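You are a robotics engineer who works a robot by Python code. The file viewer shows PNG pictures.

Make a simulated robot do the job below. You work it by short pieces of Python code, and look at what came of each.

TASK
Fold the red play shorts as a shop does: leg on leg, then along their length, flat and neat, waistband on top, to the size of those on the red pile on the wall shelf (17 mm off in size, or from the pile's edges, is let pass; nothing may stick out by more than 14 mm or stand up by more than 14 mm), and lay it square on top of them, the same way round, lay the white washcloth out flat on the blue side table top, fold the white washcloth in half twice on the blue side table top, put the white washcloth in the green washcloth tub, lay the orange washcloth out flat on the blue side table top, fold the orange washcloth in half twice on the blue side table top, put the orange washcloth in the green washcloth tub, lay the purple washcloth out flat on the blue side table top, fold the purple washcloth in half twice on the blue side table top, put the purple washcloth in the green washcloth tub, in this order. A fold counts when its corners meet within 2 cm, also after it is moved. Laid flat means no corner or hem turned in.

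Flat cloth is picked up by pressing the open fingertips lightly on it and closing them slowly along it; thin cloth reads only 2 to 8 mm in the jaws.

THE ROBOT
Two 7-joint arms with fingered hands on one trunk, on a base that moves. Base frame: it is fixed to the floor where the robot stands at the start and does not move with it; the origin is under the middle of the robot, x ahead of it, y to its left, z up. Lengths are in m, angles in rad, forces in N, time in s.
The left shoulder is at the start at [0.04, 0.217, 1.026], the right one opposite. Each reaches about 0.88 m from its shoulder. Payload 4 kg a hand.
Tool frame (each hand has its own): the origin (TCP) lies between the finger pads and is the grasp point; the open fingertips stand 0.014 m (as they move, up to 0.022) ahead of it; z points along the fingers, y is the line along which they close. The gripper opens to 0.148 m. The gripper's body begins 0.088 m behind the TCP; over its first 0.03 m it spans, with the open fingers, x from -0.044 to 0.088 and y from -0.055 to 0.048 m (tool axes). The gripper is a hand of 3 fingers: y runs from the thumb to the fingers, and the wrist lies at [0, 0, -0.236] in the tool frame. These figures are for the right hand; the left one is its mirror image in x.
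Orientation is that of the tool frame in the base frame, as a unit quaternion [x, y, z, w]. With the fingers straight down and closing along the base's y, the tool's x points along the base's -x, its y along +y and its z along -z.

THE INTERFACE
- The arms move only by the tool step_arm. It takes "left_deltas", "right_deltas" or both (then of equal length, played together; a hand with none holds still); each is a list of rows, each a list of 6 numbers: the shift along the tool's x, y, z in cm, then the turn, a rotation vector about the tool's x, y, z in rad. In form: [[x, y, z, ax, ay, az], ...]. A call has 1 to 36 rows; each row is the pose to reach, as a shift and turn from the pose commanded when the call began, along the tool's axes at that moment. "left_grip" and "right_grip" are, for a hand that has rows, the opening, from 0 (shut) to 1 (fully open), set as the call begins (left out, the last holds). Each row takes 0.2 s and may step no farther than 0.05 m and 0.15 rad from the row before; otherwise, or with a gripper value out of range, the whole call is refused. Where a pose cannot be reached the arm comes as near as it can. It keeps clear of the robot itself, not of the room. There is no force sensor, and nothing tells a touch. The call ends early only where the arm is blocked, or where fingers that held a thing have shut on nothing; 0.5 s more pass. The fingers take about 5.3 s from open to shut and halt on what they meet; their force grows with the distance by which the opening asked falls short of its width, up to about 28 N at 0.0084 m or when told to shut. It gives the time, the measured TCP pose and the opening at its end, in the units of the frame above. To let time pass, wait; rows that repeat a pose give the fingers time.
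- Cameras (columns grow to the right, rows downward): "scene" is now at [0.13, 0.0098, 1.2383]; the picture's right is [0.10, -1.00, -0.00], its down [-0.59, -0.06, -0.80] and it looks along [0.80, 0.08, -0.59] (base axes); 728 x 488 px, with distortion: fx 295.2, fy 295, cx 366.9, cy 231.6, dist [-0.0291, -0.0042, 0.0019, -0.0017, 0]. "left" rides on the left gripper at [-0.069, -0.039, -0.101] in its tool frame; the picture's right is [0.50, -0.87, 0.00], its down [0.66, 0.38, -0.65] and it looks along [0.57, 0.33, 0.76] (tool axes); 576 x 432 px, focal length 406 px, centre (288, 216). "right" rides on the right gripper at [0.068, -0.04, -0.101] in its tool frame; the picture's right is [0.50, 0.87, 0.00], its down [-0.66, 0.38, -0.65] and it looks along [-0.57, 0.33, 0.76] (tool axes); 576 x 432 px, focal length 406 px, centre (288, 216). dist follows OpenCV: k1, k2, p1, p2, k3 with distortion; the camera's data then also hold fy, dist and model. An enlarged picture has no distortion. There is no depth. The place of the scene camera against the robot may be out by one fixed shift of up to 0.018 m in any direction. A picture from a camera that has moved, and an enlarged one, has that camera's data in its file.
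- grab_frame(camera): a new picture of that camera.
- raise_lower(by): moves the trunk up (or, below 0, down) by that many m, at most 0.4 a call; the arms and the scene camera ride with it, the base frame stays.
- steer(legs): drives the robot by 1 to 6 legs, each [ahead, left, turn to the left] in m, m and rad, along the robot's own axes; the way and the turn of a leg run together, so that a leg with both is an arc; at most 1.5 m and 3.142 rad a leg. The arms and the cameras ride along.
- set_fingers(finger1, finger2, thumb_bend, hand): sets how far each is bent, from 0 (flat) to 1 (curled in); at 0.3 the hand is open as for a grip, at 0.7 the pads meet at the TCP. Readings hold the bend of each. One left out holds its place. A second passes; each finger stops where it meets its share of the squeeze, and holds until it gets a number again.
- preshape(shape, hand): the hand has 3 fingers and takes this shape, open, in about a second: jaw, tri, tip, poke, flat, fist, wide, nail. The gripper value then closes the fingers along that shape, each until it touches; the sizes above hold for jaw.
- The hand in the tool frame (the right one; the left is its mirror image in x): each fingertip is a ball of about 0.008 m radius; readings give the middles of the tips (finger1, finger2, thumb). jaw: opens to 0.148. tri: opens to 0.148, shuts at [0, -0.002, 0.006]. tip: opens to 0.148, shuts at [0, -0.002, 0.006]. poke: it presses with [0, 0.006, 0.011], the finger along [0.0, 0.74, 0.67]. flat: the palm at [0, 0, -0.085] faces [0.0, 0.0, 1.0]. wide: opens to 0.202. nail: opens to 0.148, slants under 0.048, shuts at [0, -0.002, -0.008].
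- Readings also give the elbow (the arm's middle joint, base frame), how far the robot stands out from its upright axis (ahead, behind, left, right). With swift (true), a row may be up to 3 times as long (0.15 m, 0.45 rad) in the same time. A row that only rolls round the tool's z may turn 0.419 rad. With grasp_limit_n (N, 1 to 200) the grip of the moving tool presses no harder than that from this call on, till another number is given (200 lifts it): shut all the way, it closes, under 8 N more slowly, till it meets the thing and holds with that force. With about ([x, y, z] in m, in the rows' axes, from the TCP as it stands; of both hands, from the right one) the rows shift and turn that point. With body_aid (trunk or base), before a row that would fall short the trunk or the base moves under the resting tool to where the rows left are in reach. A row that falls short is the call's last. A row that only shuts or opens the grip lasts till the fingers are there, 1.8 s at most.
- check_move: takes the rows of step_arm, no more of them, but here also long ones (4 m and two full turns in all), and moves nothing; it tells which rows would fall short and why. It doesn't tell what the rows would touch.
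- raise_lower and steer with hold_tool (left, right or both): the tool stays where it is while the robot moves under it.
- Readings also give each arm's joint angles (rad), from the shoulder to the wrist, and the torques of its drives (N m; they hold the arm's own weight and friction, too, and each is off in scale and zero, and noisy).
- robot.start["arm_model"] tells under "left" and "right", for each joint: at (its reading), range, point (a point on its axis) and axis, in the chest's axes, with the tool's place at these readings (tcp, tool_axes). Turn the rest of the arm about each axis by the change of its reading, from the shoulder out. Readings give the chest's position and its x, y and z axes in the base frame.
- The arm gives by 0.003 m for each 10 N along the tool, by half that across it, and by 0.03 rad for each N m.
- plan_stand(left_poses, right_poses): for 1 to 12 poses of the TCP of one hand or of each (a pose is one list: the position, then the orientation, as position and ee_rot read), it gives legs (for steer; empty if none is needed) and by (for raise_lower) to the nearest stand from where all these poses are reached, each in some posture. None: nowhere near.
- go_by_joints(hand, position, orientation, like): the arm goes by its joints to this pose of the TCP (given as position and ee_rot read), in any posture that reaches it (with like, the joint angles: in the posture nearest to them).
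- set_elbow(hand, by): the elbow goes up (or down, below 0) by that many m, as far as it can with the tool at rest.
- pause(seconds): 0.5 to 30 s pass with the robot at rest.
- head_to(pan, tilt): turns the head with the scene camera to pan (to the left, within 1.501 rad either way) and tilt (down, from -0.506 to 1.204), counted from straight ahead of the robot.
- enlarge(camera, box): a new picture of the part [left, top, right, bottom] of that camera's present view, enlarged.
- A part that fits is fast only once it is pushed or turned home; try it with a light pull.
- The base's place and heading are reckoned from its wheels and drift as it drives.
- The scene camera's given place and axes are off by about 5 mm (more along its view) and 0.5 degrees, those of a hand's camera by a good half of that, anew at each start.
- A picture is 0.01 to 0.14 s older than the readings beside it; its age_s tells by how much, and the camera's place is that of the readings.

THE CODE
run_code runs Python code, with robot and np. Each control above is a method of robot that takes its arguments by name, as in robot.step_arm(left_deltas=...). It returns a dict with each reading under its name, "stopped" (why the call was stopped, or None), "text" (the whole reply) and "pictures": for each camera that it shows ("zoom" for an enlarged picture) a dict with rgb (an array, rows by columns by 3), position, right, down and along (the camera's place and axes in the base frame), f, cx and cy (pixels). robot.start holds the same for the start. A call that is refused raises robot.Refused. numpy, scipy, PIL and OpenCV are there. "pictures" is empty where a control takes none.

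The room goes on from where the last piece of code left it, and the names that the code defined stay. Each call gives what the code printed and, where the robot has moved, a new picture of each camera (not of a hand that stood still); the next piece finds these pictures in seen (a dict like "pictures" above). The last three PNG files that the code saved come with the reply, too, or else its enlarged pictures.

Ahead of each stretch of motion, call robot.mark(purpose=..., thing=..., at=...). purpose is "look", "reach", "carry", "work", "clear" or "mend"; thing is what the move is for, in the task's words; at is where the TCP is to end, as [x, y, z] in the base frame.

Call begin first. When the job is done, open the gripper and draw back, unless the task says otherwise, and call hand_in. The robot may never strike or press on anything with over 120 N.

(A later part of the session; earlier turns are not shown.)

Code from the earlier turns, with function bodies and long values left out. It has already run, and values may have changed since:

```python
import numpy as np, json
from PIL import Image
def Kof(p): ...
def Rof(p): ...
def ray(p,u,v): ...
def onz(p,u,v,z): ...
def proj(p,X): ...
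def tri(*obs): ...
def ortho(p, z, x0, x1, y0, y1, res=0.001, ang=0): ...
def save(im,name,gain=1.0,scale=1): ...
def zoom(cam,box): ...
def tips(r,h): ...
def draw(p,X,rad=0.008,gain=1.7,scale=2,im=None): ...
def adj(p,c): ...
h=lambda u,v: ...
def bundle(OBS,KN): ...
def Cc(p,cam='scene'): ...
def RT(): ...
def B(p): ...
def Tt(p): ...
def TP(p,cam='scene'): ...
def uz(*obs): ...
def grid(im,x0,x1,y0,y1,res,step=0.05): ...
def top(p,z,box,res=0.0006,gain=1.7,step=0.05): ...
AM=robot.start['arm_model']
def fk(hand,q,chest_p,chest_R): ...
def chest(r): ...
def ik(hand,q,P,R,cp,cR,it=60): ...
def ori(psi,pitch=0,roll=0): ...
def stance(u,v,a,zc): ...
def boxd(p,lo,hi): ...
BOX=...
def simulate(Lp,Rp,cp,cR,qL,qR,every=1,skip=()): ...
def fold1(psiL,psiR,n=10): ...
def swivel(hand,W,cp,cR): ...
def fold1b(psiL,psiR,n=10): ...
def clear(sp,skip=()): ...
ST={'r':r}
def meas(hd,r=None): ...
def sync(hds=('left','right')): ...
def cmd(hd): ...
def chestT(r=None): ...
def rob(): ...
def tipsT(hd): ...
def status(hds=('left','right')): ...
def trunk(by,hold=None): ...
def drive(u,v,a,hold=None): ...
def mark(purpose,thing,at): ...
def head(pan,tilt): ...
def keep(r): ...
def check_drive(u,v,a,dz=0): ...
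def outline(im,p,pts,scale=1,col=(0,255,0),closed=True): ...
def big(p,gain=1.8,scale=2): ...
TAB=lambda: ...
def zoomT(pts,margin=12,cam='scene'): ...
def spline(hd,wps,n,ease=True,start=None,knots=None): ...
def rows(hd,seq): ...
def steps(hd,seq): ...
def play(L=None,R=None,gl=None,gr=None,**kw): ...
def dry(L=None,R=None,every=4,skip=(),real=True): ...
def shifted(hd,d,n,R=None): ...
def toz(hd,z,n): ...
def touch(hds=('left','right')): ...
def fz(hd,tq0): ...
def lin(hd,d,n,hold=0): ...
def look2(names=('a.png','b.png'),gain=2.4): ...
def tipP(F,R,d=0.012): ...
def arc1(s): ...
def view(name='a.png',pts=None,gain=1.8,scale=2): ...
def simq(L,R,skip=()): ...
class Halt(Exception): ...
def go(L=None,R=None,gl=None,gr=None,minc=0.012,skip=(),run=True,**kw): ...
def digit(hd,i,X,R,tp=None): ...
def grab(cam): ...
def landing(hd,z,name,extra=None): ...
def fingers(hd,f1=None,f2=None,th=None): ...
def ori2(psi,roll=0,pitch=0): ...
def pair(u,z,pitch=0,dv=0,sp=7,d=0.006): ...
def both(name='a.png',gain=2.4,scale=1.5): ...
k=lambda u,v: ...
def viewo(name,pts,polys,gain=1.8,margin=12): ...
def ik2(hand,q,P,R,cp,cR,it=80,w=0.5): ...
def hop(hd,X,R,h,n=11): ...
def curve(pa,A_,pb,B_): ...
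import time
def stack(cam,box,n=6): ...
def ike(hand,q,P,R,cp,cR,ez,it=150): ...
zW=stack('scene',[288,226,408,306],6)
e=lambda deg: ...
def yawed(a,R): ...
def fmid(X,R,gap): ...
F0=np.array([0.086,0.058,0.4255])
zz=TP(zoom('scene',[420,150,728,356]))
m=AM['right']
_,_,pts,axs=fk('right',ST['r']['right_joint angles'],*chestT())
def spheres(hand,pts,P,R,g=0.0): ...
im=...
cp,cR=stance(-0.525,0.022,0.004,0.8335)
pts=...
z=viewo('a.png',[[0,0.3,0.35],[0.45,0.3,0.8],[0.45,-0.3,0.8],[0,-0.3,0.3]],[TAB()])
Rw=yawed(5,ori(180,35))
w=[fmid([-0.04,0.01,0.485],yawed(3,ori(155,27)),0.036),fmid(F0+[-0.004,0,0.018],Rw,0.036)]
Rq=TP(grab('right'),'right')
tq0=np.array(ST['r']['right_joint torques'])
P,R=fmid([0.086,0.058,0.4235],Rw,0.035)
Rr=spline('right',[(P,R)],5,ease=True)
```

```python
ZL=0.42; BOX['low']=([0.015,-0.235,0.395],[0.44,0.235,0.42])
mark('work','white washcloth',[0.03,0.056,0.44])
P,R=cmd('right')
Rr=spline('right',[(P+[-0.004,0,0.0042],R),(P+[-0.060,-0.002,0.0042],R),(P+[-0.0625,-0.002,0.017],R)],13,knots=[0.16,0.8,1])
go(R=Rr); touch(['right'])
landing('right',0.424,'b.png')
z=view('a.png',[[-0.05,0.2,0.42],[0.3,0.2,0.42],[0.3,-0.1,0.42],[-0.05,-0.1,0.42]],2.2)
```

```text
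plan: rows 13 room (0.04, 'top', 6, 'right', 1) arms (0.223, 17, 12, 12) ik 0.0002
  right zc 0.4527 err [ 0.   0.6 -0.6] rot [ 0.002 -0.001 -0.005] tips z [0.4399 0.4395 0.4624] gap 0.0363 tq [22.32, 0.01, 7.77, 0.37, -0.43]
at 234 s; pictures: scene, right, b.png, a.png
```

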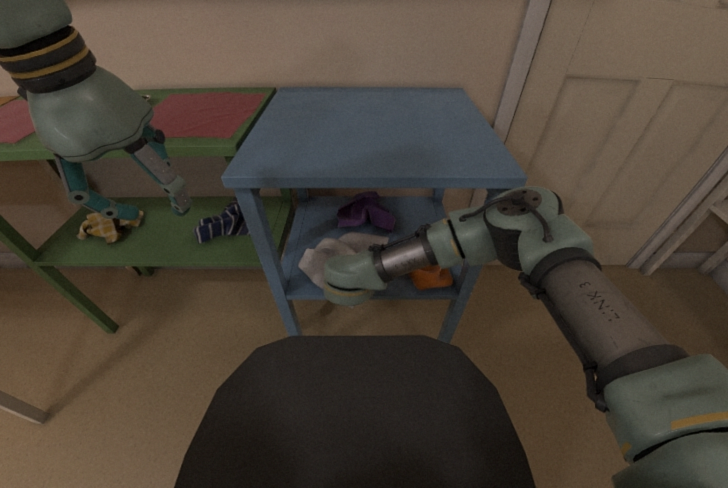

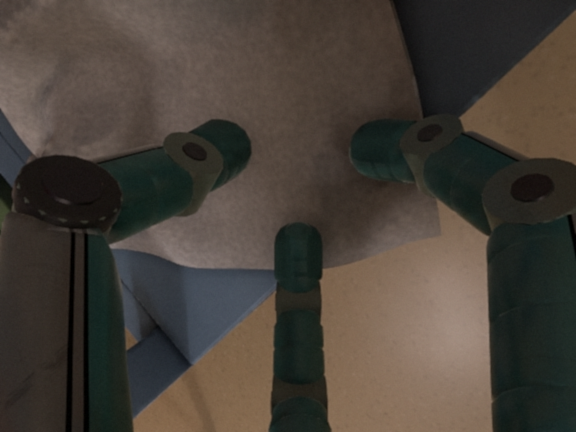

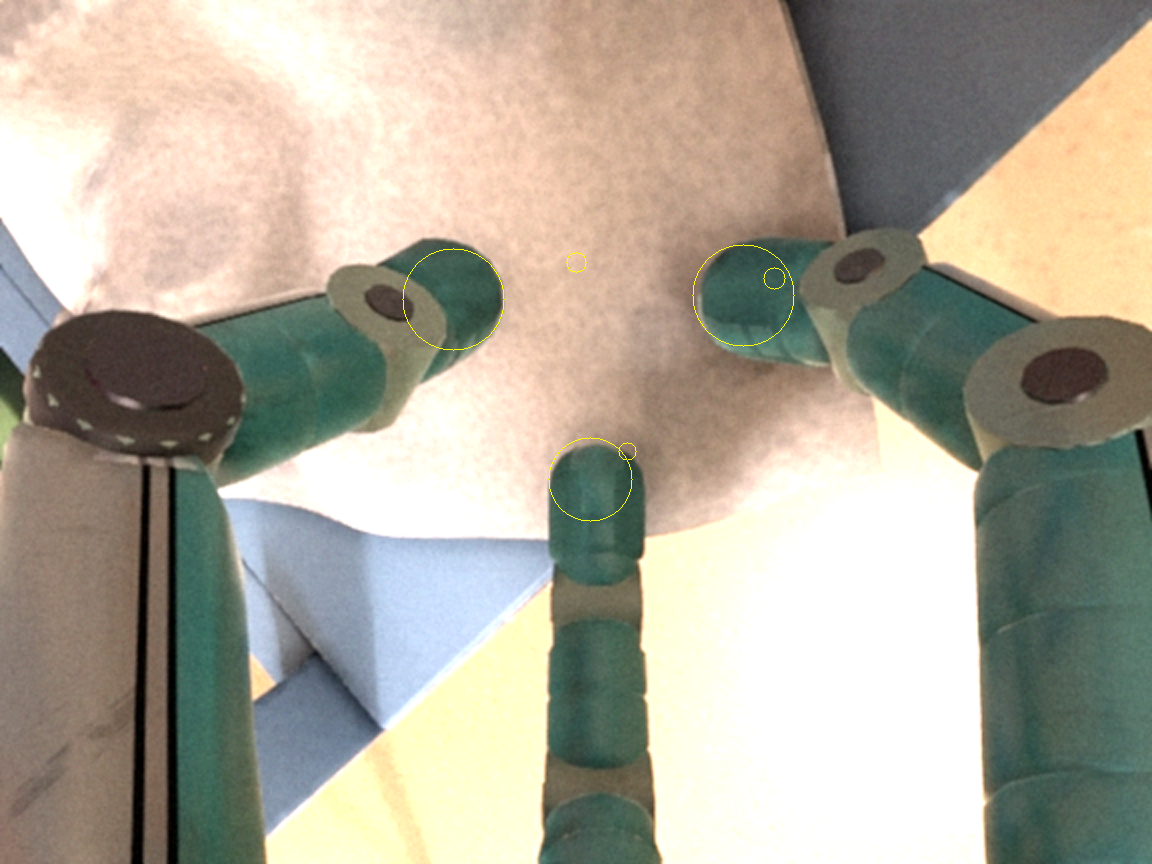

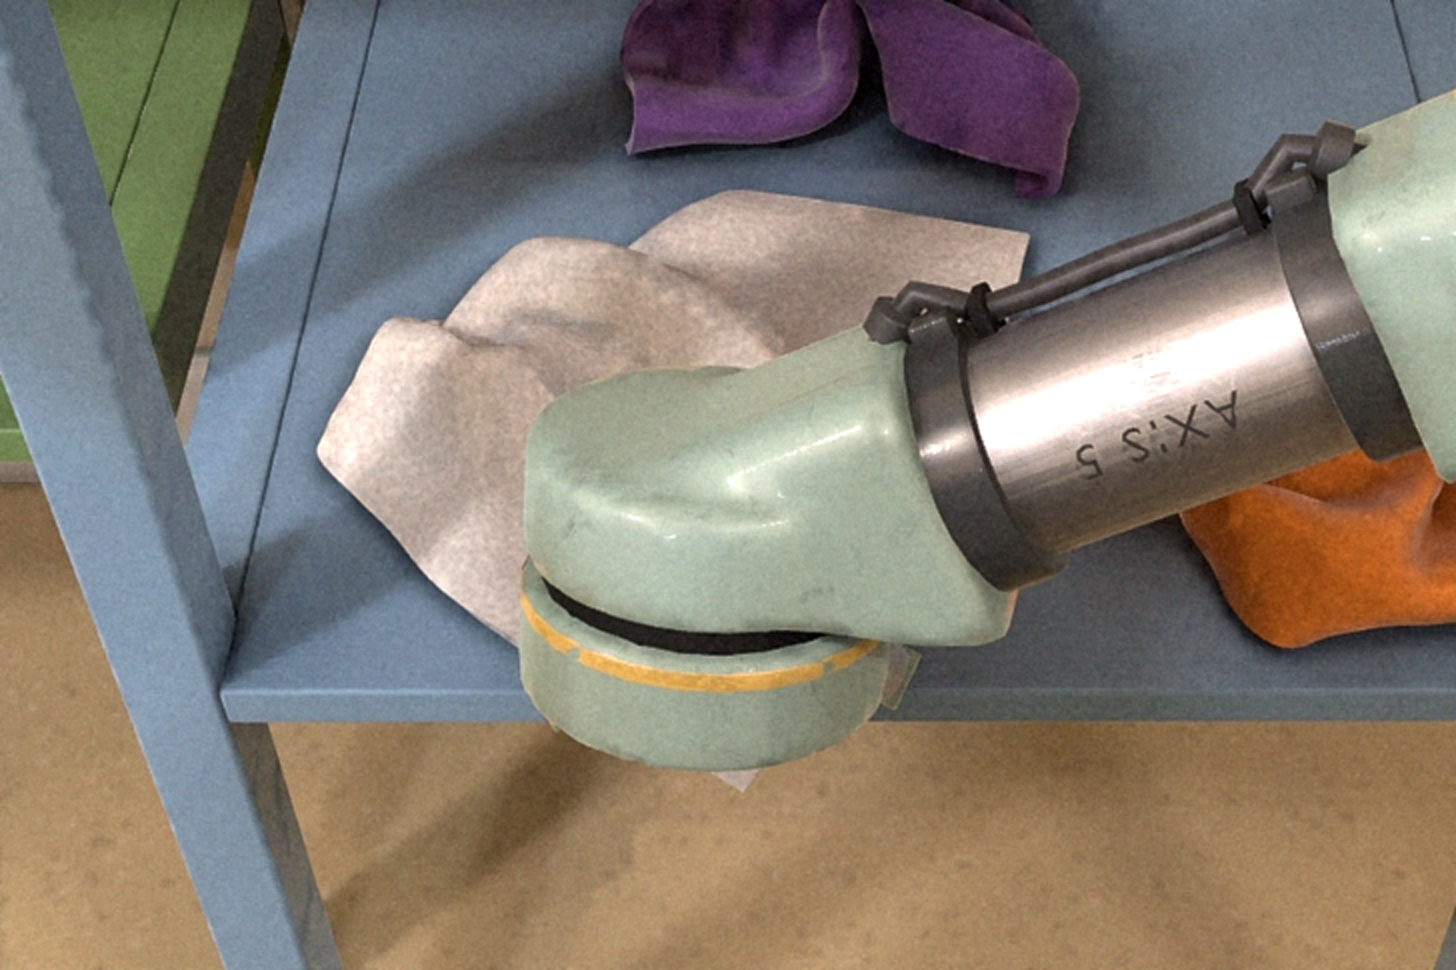

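```python
Rq=TP(grab('right'),'right')
print(tri((Rq,440.5,234),(z,*h(744,792))))
print(onz(Rq,*h(386,728),0.42),onz(Rq,*h(1150,22),0.42),onz(Rq,*h(850,232),0.423),onz(Rq,*h(600,540),0.423)); print(tipsT('right')); status(['right'])
```

```text
(array([-0.0142,  0.0488,  0.4087]), [0.0006, 0.0006])
[0.0132 0.2161 0.42  ] [ 0.0137 -0.0245  0.42  ] [0.0215 0.0197 0.423 ] [0.0119 0.1015 0.423 ]
[[0.0249 0.0335 0.4399]
 [0.0215 0.0797 0.4395]
 [0.0544 0.0587 0.4624]]
right tcp [0.0305 0.0572 0.4521] err mm [ 0.   0.6 -0.6] rot 0.006 gap 0.0363 bend [0.6, 0.6, 0.61] 
   q [1.459, 0.094, -2.053, 1.644, -2.803, 1.379, 1.45] elb [-0.125 -0.199  0.781] (0.047, 'top', 5)
t 233.9 chest z 0.8339 robot [-0.5306  0.0192  0.008 ] stopped None
at 234 s; pictures: none, as the robot has not moved
```

```python
mark('reach','white washcloth',[0.0,0.055,0.432])
Rp=yawed(0,ori(180,45)); g=0.046
w=[fmid([-0.010,0.055,0.436],yawed(2,ori(180,40)),0.042),fmid([-0.018,0.054,0.410],Rp,g),fmid([0.000,0.055,0.400],Rp,g)]
Rr=spline('right',w,10,knots=[0.38,0.72,1])
go(R=Rr,gr=g); status(['right']); print(tipsT('right'))
save(big(grab('right'),2.0,2),'b.png')
```

```text
plan: rows 10 room (0.047, 'top', 5, 'right', 0) arms (0.223, 17, 12, 0) ik 0.0195
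right tcp [0.0073 0.0556 0.415 ] err mm [ 0.6  0.6 -0.2] rot 0.006 gap 0.0451 bend [0.58, 0.58, 0.58] 
   q [1.602, -0.232, -2.562, 1.674, -2.861, 1.306, 2.175] elb [-0.136 -0.091  0.819] (0.062, 'low', 15)
t 236.5 chest z 0.8322 robot [-0.5306  0.0192  0.008 ] stopped None
[[0.0004 0.0279 0.4006]
 [0.0009 0.0824 0.4003]
 [0.0334 0.0554 0.4329]]
at 236 s; pictures: scene, right, b.png
```

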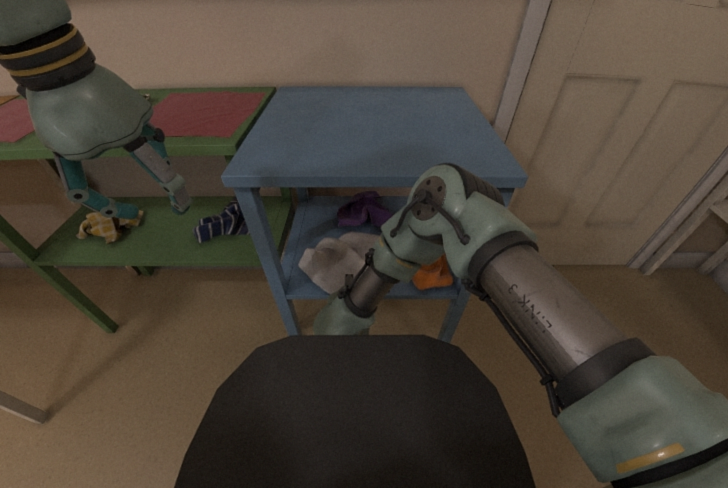

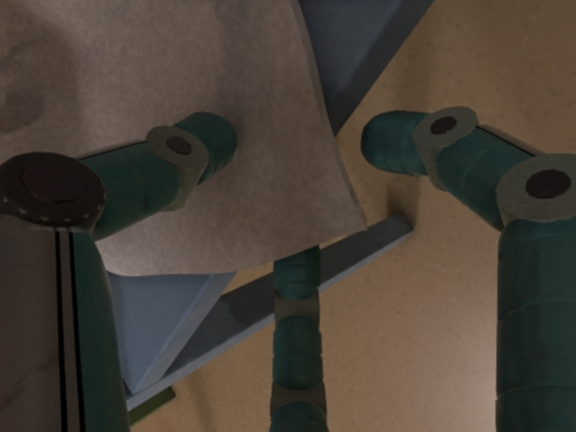

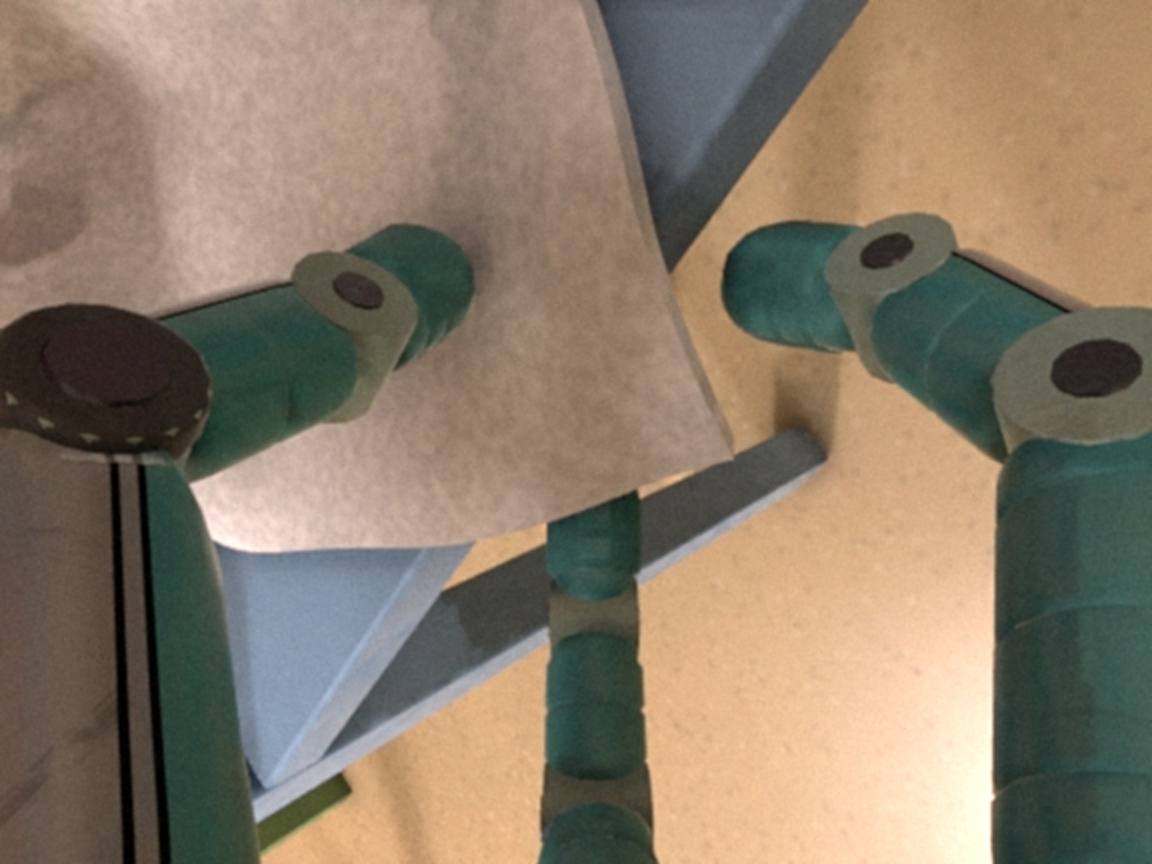

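```python
mark('reach','white washcloth',[0.0,0.055,0.431])
P,R=cmd('right')
Rr=spline('right',[(P+[-0.006,0.001,0.0165],ori(180,43))],8,ease=False); Rr+=[Rr[-1]]*2
go(R=Rr,gr=0.0); status(['right']); print(tipsT('right'))
save(big(grab('right'),2.0,2),'b.png')
```

```text
plan: rows 10 room (0.064, 'top', 5, 'right', 0) arms (0.244, 17, 9, 7) ik 0.0124
right tcp [0.0007 0.0564 0.4318] err mm [-0.   0.4  0.1] rot 0.006 gap 0.0 bend [0.7, 0.7, 0.7] 
   q [1.609, -0.169, -2.47, 1.724, -2.864, 1.354, 2.075] elb [-0.13  -0.111  0.826] (0.061, 'top', 5)
t 239.0 chest z 0.8345 robot [-0.5306  0.0192  0.008 ] stopped None
[[0.0027 0.0506 0.4237]
 [0.0032 0.0614 0.4237]
 [0.0134 0.0563 0.4343]]
at 239 s; pictures: scene, right, b.png
```

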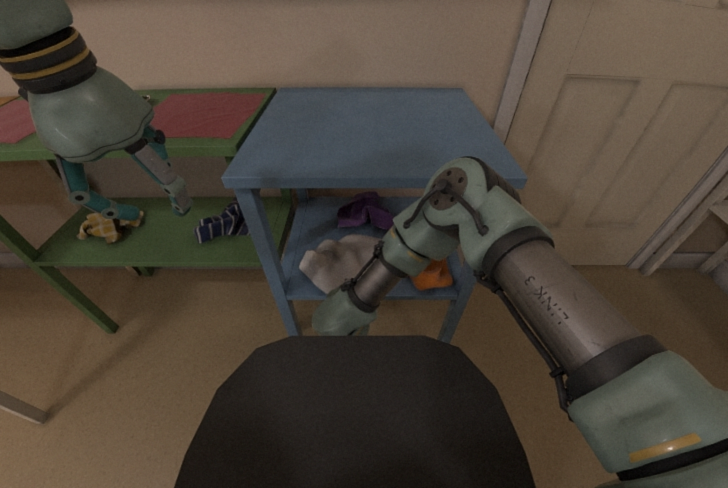

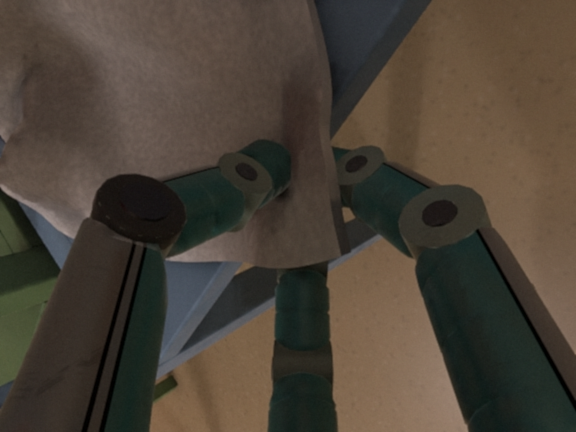

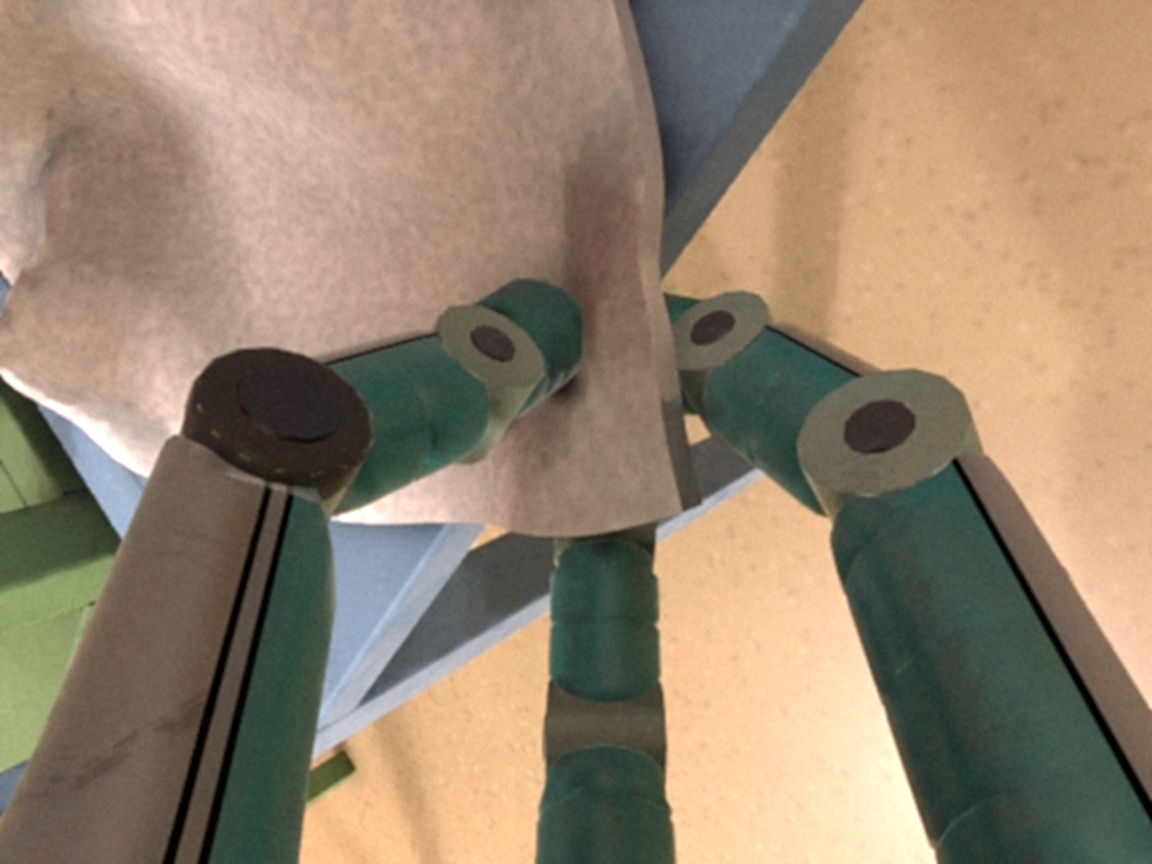

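```python
mark('carry','white washcloth',[-0.13,-0.04,0.975])
Rr=spline('right',[([-0.025,0.045,0.50],ori(180,33)),([-0.075,0.01,0.66],ori2(180,8,22)),([-0.10,-0.02,0.83],ori2(180,14,25)),([-0.13,-0.04,0.975],ori2(180,22,35))],24)
L=spline('left',[([-0.13,0.23,0.82],ori2(180,-45,15))],24)
go(L=L,R=Rr); status()
```

```text
plan: rows 24 room (0.049, 'top', 18, 'right', 8) arms (0.176, 17, 12, 5) ik 0.0002
left tcp [-0.1303  0.2302  0.8195] err mm [-0.3  0.2 -0.5] rot 0.005 gap 0.0499 bend [0.57, 0.56, 0.57] 
   q [1.979, 1.272, -1.534, 2.098, -1.26, 1.333, 0.361] elb [-0.368  0.58   0.889] (0.136, 'top', 18)
right tcp [-0.1302 -0.0391  0.9746] err mm [-0.2  0.9 -0.4] rot 0.004 gap 0.0 bend [0.7, 0.7, 0.7] 
   q [2.655, 0.651, -1.745, 2.026, -1.477, 1.358, 0.934] elb [-0.339 -0.39   1.106] (0.286, 'top', 15)
arms 0.276 t 244.6 chest z 0.8339 robot [-0.5305  0.0192  0.008 ] stopped None
at 245 s; pictures: scene, right, left
```

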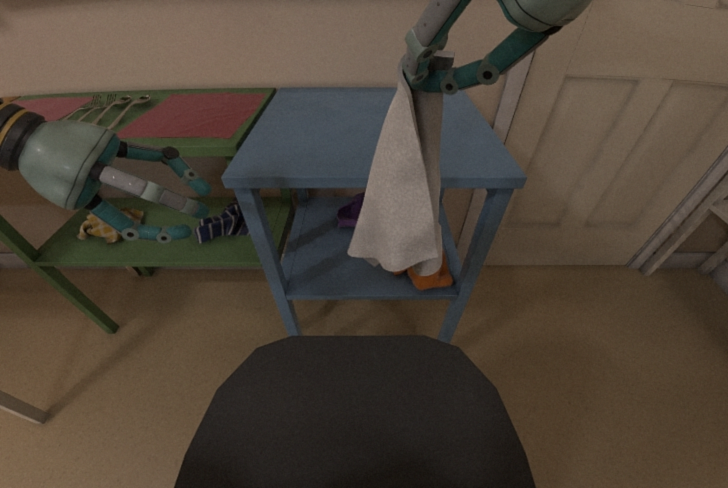

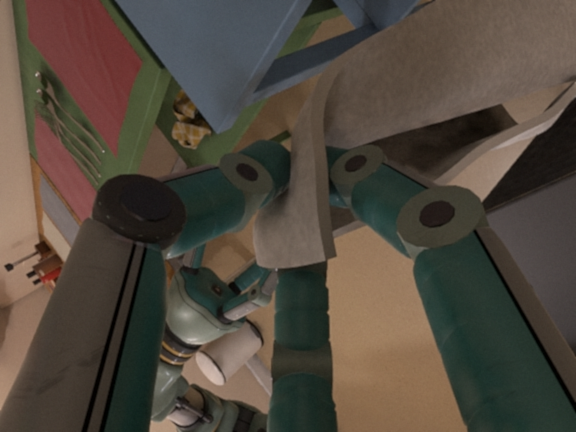

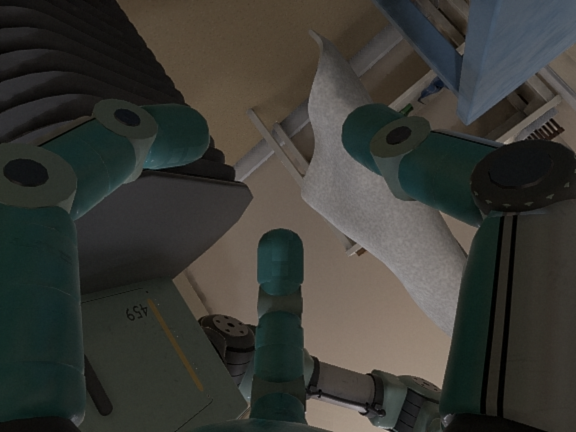

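```python
z=stack('scene',[290,40,530,300],3); save(big(z,2.2,2),'a.png'); print(z['rgb'].shape)
Lq=TP(grab('left'),'left'); save(big(Lq,2.4,2),'b.png')
z2=stack('scene',[330,200,470,294],3); save(big(z2,2.2,2),'c.png')
```

```text
(485, 728, 3)
at 249 s; pictures: a.png, b.png, c.png
```

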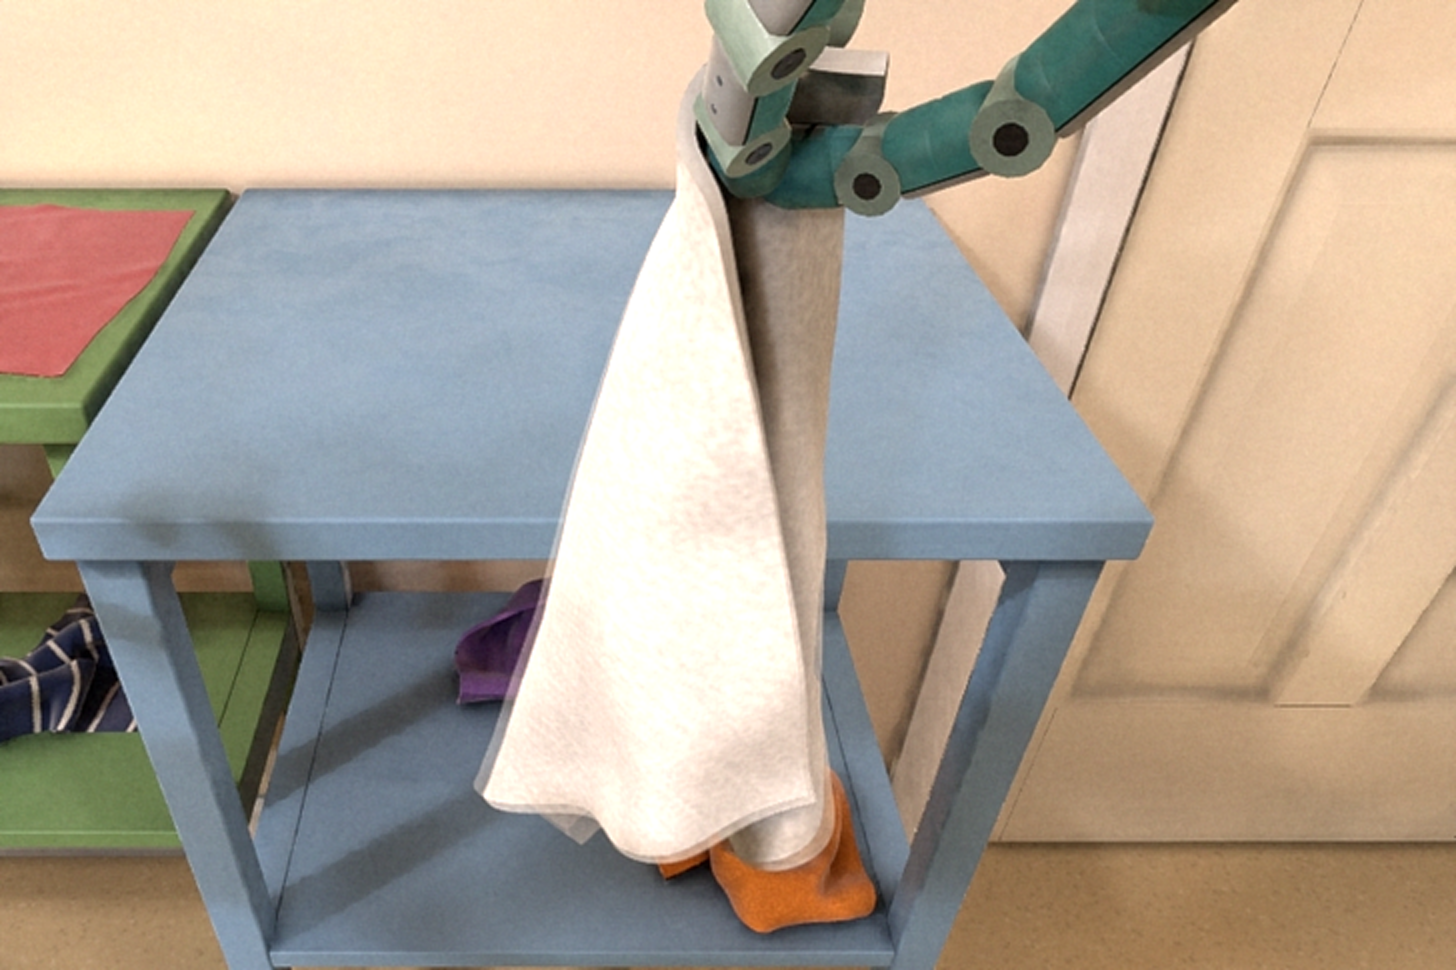

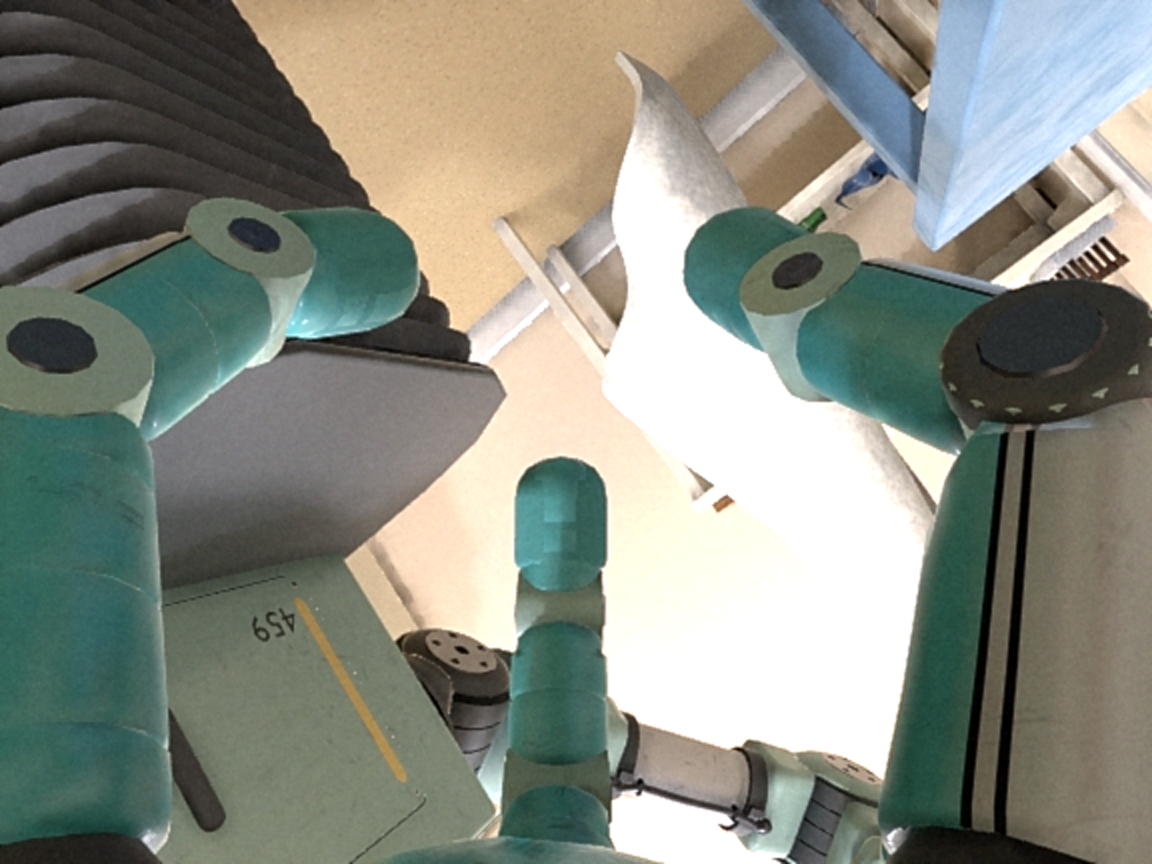

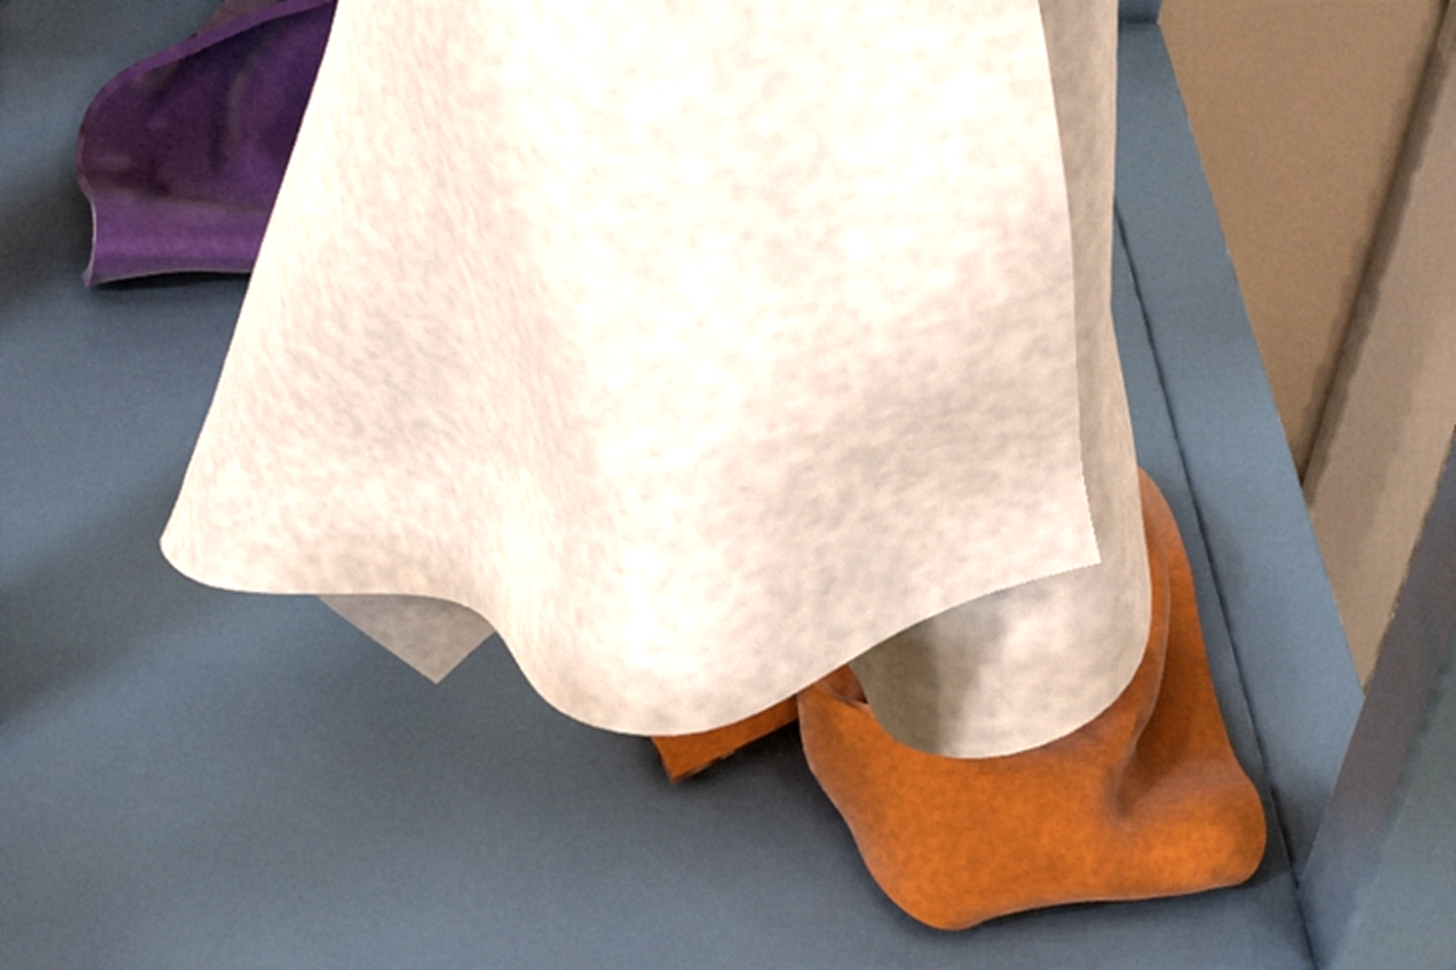

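```python
Rq=TP(grab('right'),'right'); Lq=TP(grab('left'),'left')
o,d=ray(z2,*h(1100,562)); line=[o+d*t for t in(0.30,0.36,0.42,0.48)]; print(np.round(line,3))
ims=[]
for p in(Lq,Rq):
    im=big(p,1.9,2); im=outline(im,p,line,2,closed=False); im=draw(p,line,0.003,im=im); ims.append(im)
Image.fromarray(ims[0]).save('a.png'); Image.fromarray(ims[1]).save('b.png')
print('C',tri((z2,*h(437,684)),(Lq,*h(620,55))))
```

```text
[[-0.215 -0.056  0.829]
 [-0.176 -0.07   0.786]
 [-0.137 -0.083  0.742]
 [-0.097 -0.097  0.699]]
C (array([-0.0819,  0.0035,  0.6536]), [0.0019, 0.0019])
at 249 s; pictures: a.png, b.png
```

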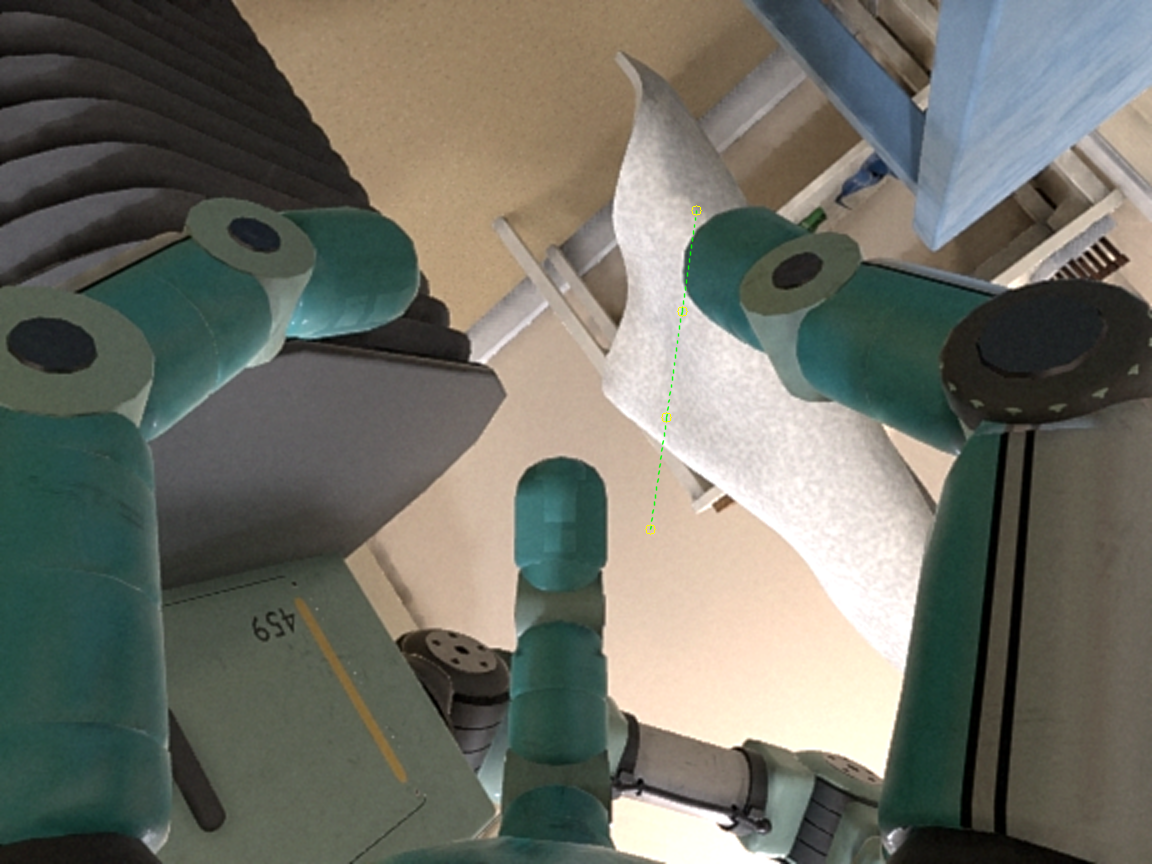

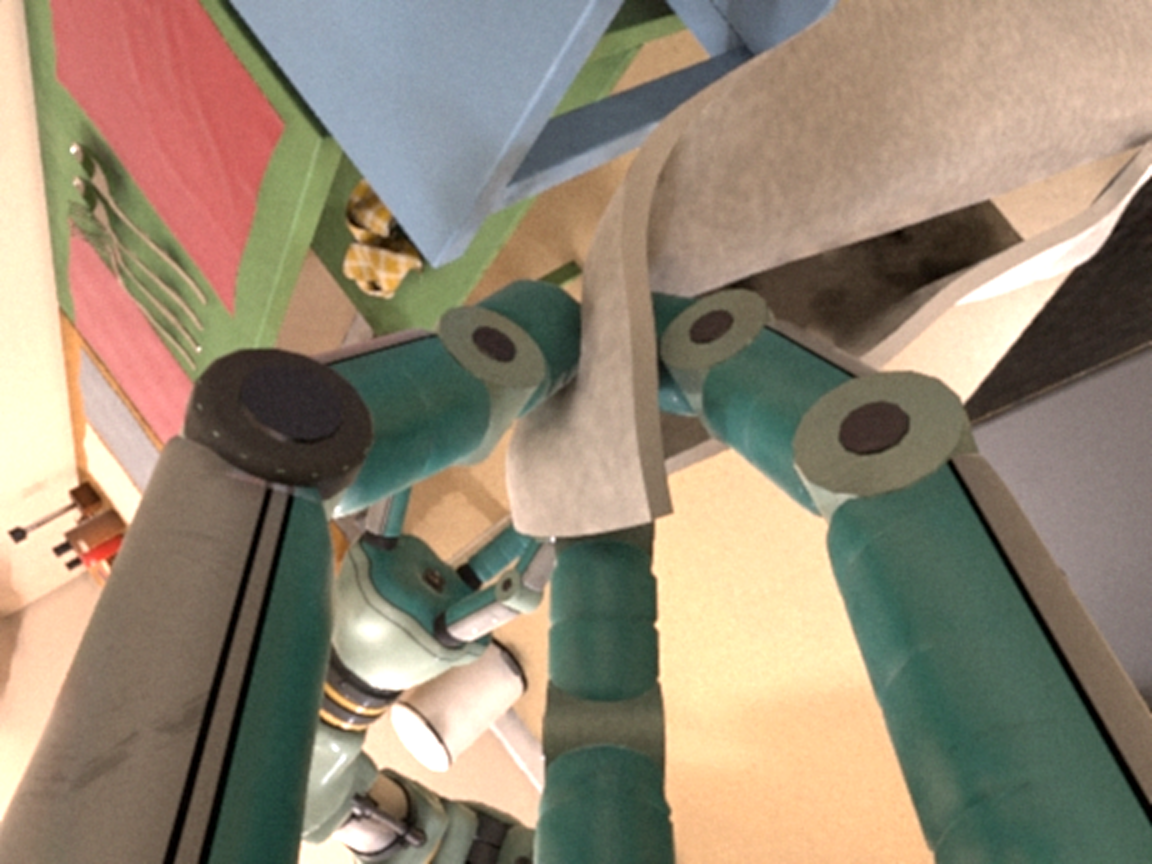

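```python
mark('carry','white washcloth',[0.13,-0.08,1.125])
trunk(0.17); print(check_drive(-0.32,0.0,0.0)); drive(-0.32,0.0,0.0); status()
Rr=spline('right',[([0.13,-0.08,1.125],ori2(52,3,12))],18)
L=spline('left',[([0.03,0.10,0.935],yawed(-45,ori(270,52)))],18)
dry(L=L,R=Rr,every=6)
```

```text
(0.136, 'shelf', 17, 'right', np.float64(1.0))
left tcp [0.0774 0.2081 0.9889] err mm [0. 0. 0.] rot 0.000 gap 0.0499 bend [0.57, 0.56, 0.57] 
   q [1.998, 1.269, -1.555, 2.096, -1.253, 1.328, 0.361] elb [-0.157  0.561  1.061] (0.146, 'shelf', 12)
right tcp [ 0.0749 -0.061   1.1437] err mm [0. 0. 0.] rot 0.000 gap 0.0 bend [0.7, 0.7, 0.7] 
   q [2.662, 0.651, -1.754, 2.025, -1.47, 1.351, 0.93] elb [-0.138 -0.41   1.276] (0.141, 'shelf', 17)
arms 0.275 t 253.9 chest z 1.0031 robot [-0.3233 -0.0019 -0.004 ] stopped None
left rows 18 max step (np.float64(0.0081), 0.052)
right rows 18 max step (np.float64(0.0038), 0.146)
0  | l e0.000 q4 2.10 q6 1.31 q7 0.38 elb [-0.15  0.56  1.06] (0.143, 'shelf', 12) | r e0.000 q4 2.02 q6 1.35 q7 0.96 elb [-0.14 -0.41  1.28] (0.14, 'shelf', 17) | arms 0.274 (17, 17)
6  | l e0.000 q4 2.36 q6 1.04 q7 1.06 elb [-0.16  0.56  1.06] (0.182, 'gtop', 18) | r e0.000 q4 1.89 q6 1.49 q7 1.68 elb [-0.14 -0.36  1.31] (0.121, 'shelf', 17) | arms 0.253 (17, 17)
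12  | l e0.076 q4 2.48 q6 1.00 q7 1.92 elb [-0.13  0.55  1.07] (0.16, 'top', 18) | r e0.000 q4 1.64 q6 1.68 q7 2.24 elb [-0.12 -0.31  1.31] (0.099, 'shelf', 17) | arms 0.240 (16, 17)
17  | l e0.156 q4 2.48 q6 1.20 q7 2.42 elb [-0.1   0.53  1.08] (0.145, 'top', 18) | r e0.000 q4 1.47 q6 1.79 q7 2.59 elb [-0.1  -0.3   1.31] (0.076, 'shelf', 16) | arms 0.239 (16, 17)
left hand would fall short: row 11, 12, 13, 14, 15, 16, 17, 18 (row 11: joint 4 at its end (1 is at the shoulder); short by 0.007 m and 0.035 rad; the last pose is in reach with the trunk moved by -0.15 m; with body_aid the robot looks for a place from which the rows are in reach)
left fingertips at the last pose, as now bent (base frame): [[0.414, 0.153, 0.91], [0.434, 0.124, 0.954], [0.466, 0.166, 0.932]]
right fingertips at the last pose, as now bent (base frame): [[0.495, -0.039, 1.118], [0.501, -0.046, 1.12], [0.488, -0.052, 1.117]]
at 255 s; pictures: scene, right, left
```

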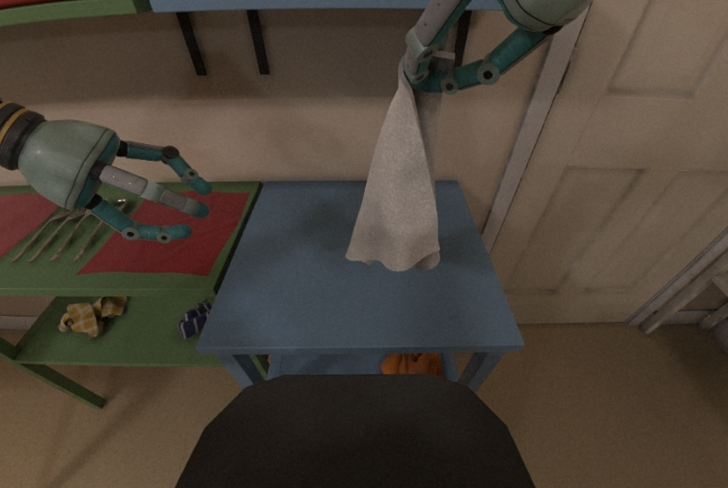

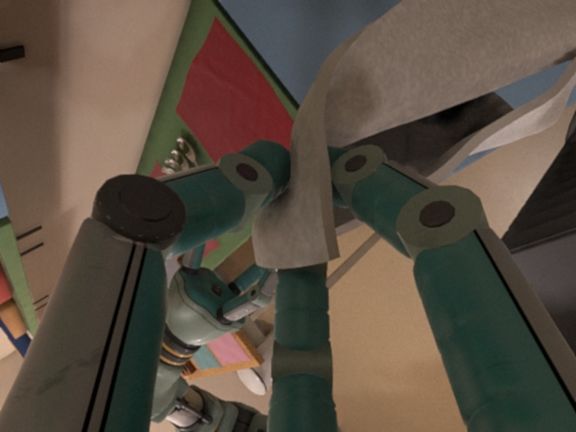

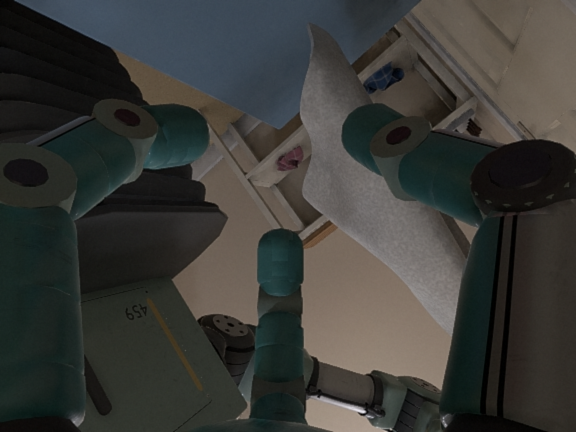

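```python
mark('carry','white washcloth',[0.13,-0.08,1.125])
Rr=spline('right',[([0.13,-0.08,1.125],ori2(45,3,12))],19)
go(R=Rr); status(['right'])
time.sleep(1.5)
z=TP(zoom('scene',[270,60,540,320])); save(big(z,2.0,2),'a.png')
Lq=TP(grab('left'),'left'); save(big(Lq,2.2,2),'b.png')
Rq=TP(grab('right'),'right'); save(big(Rq,2.0,2),'c.png')
```

```text
plan: rows 19 room (0.076, 'shelf', 16, 'right', 18) arms (0.275, 17, 17, 0) ik 0.0001
right tcp [ 0.1291 -0.0798  1.1262] err mm [-0.9  0.2  1.2] rot 0.006 gap 0.0 bend [0.69, 0.71, 0.7] 
   q [2.646, 0.316, -2.077, 1.478, -1.283, 1.798, 2.71] elb [-0.104 -0.3    1.31 ] (0.077, 'shelf', 16)
t 260.2 chest z 1.0031 robot [-0.3233 -0.0019 -0.004 ] stopped None
at 265 s; pictures: scene, right, a.png, b.png, c.png
```

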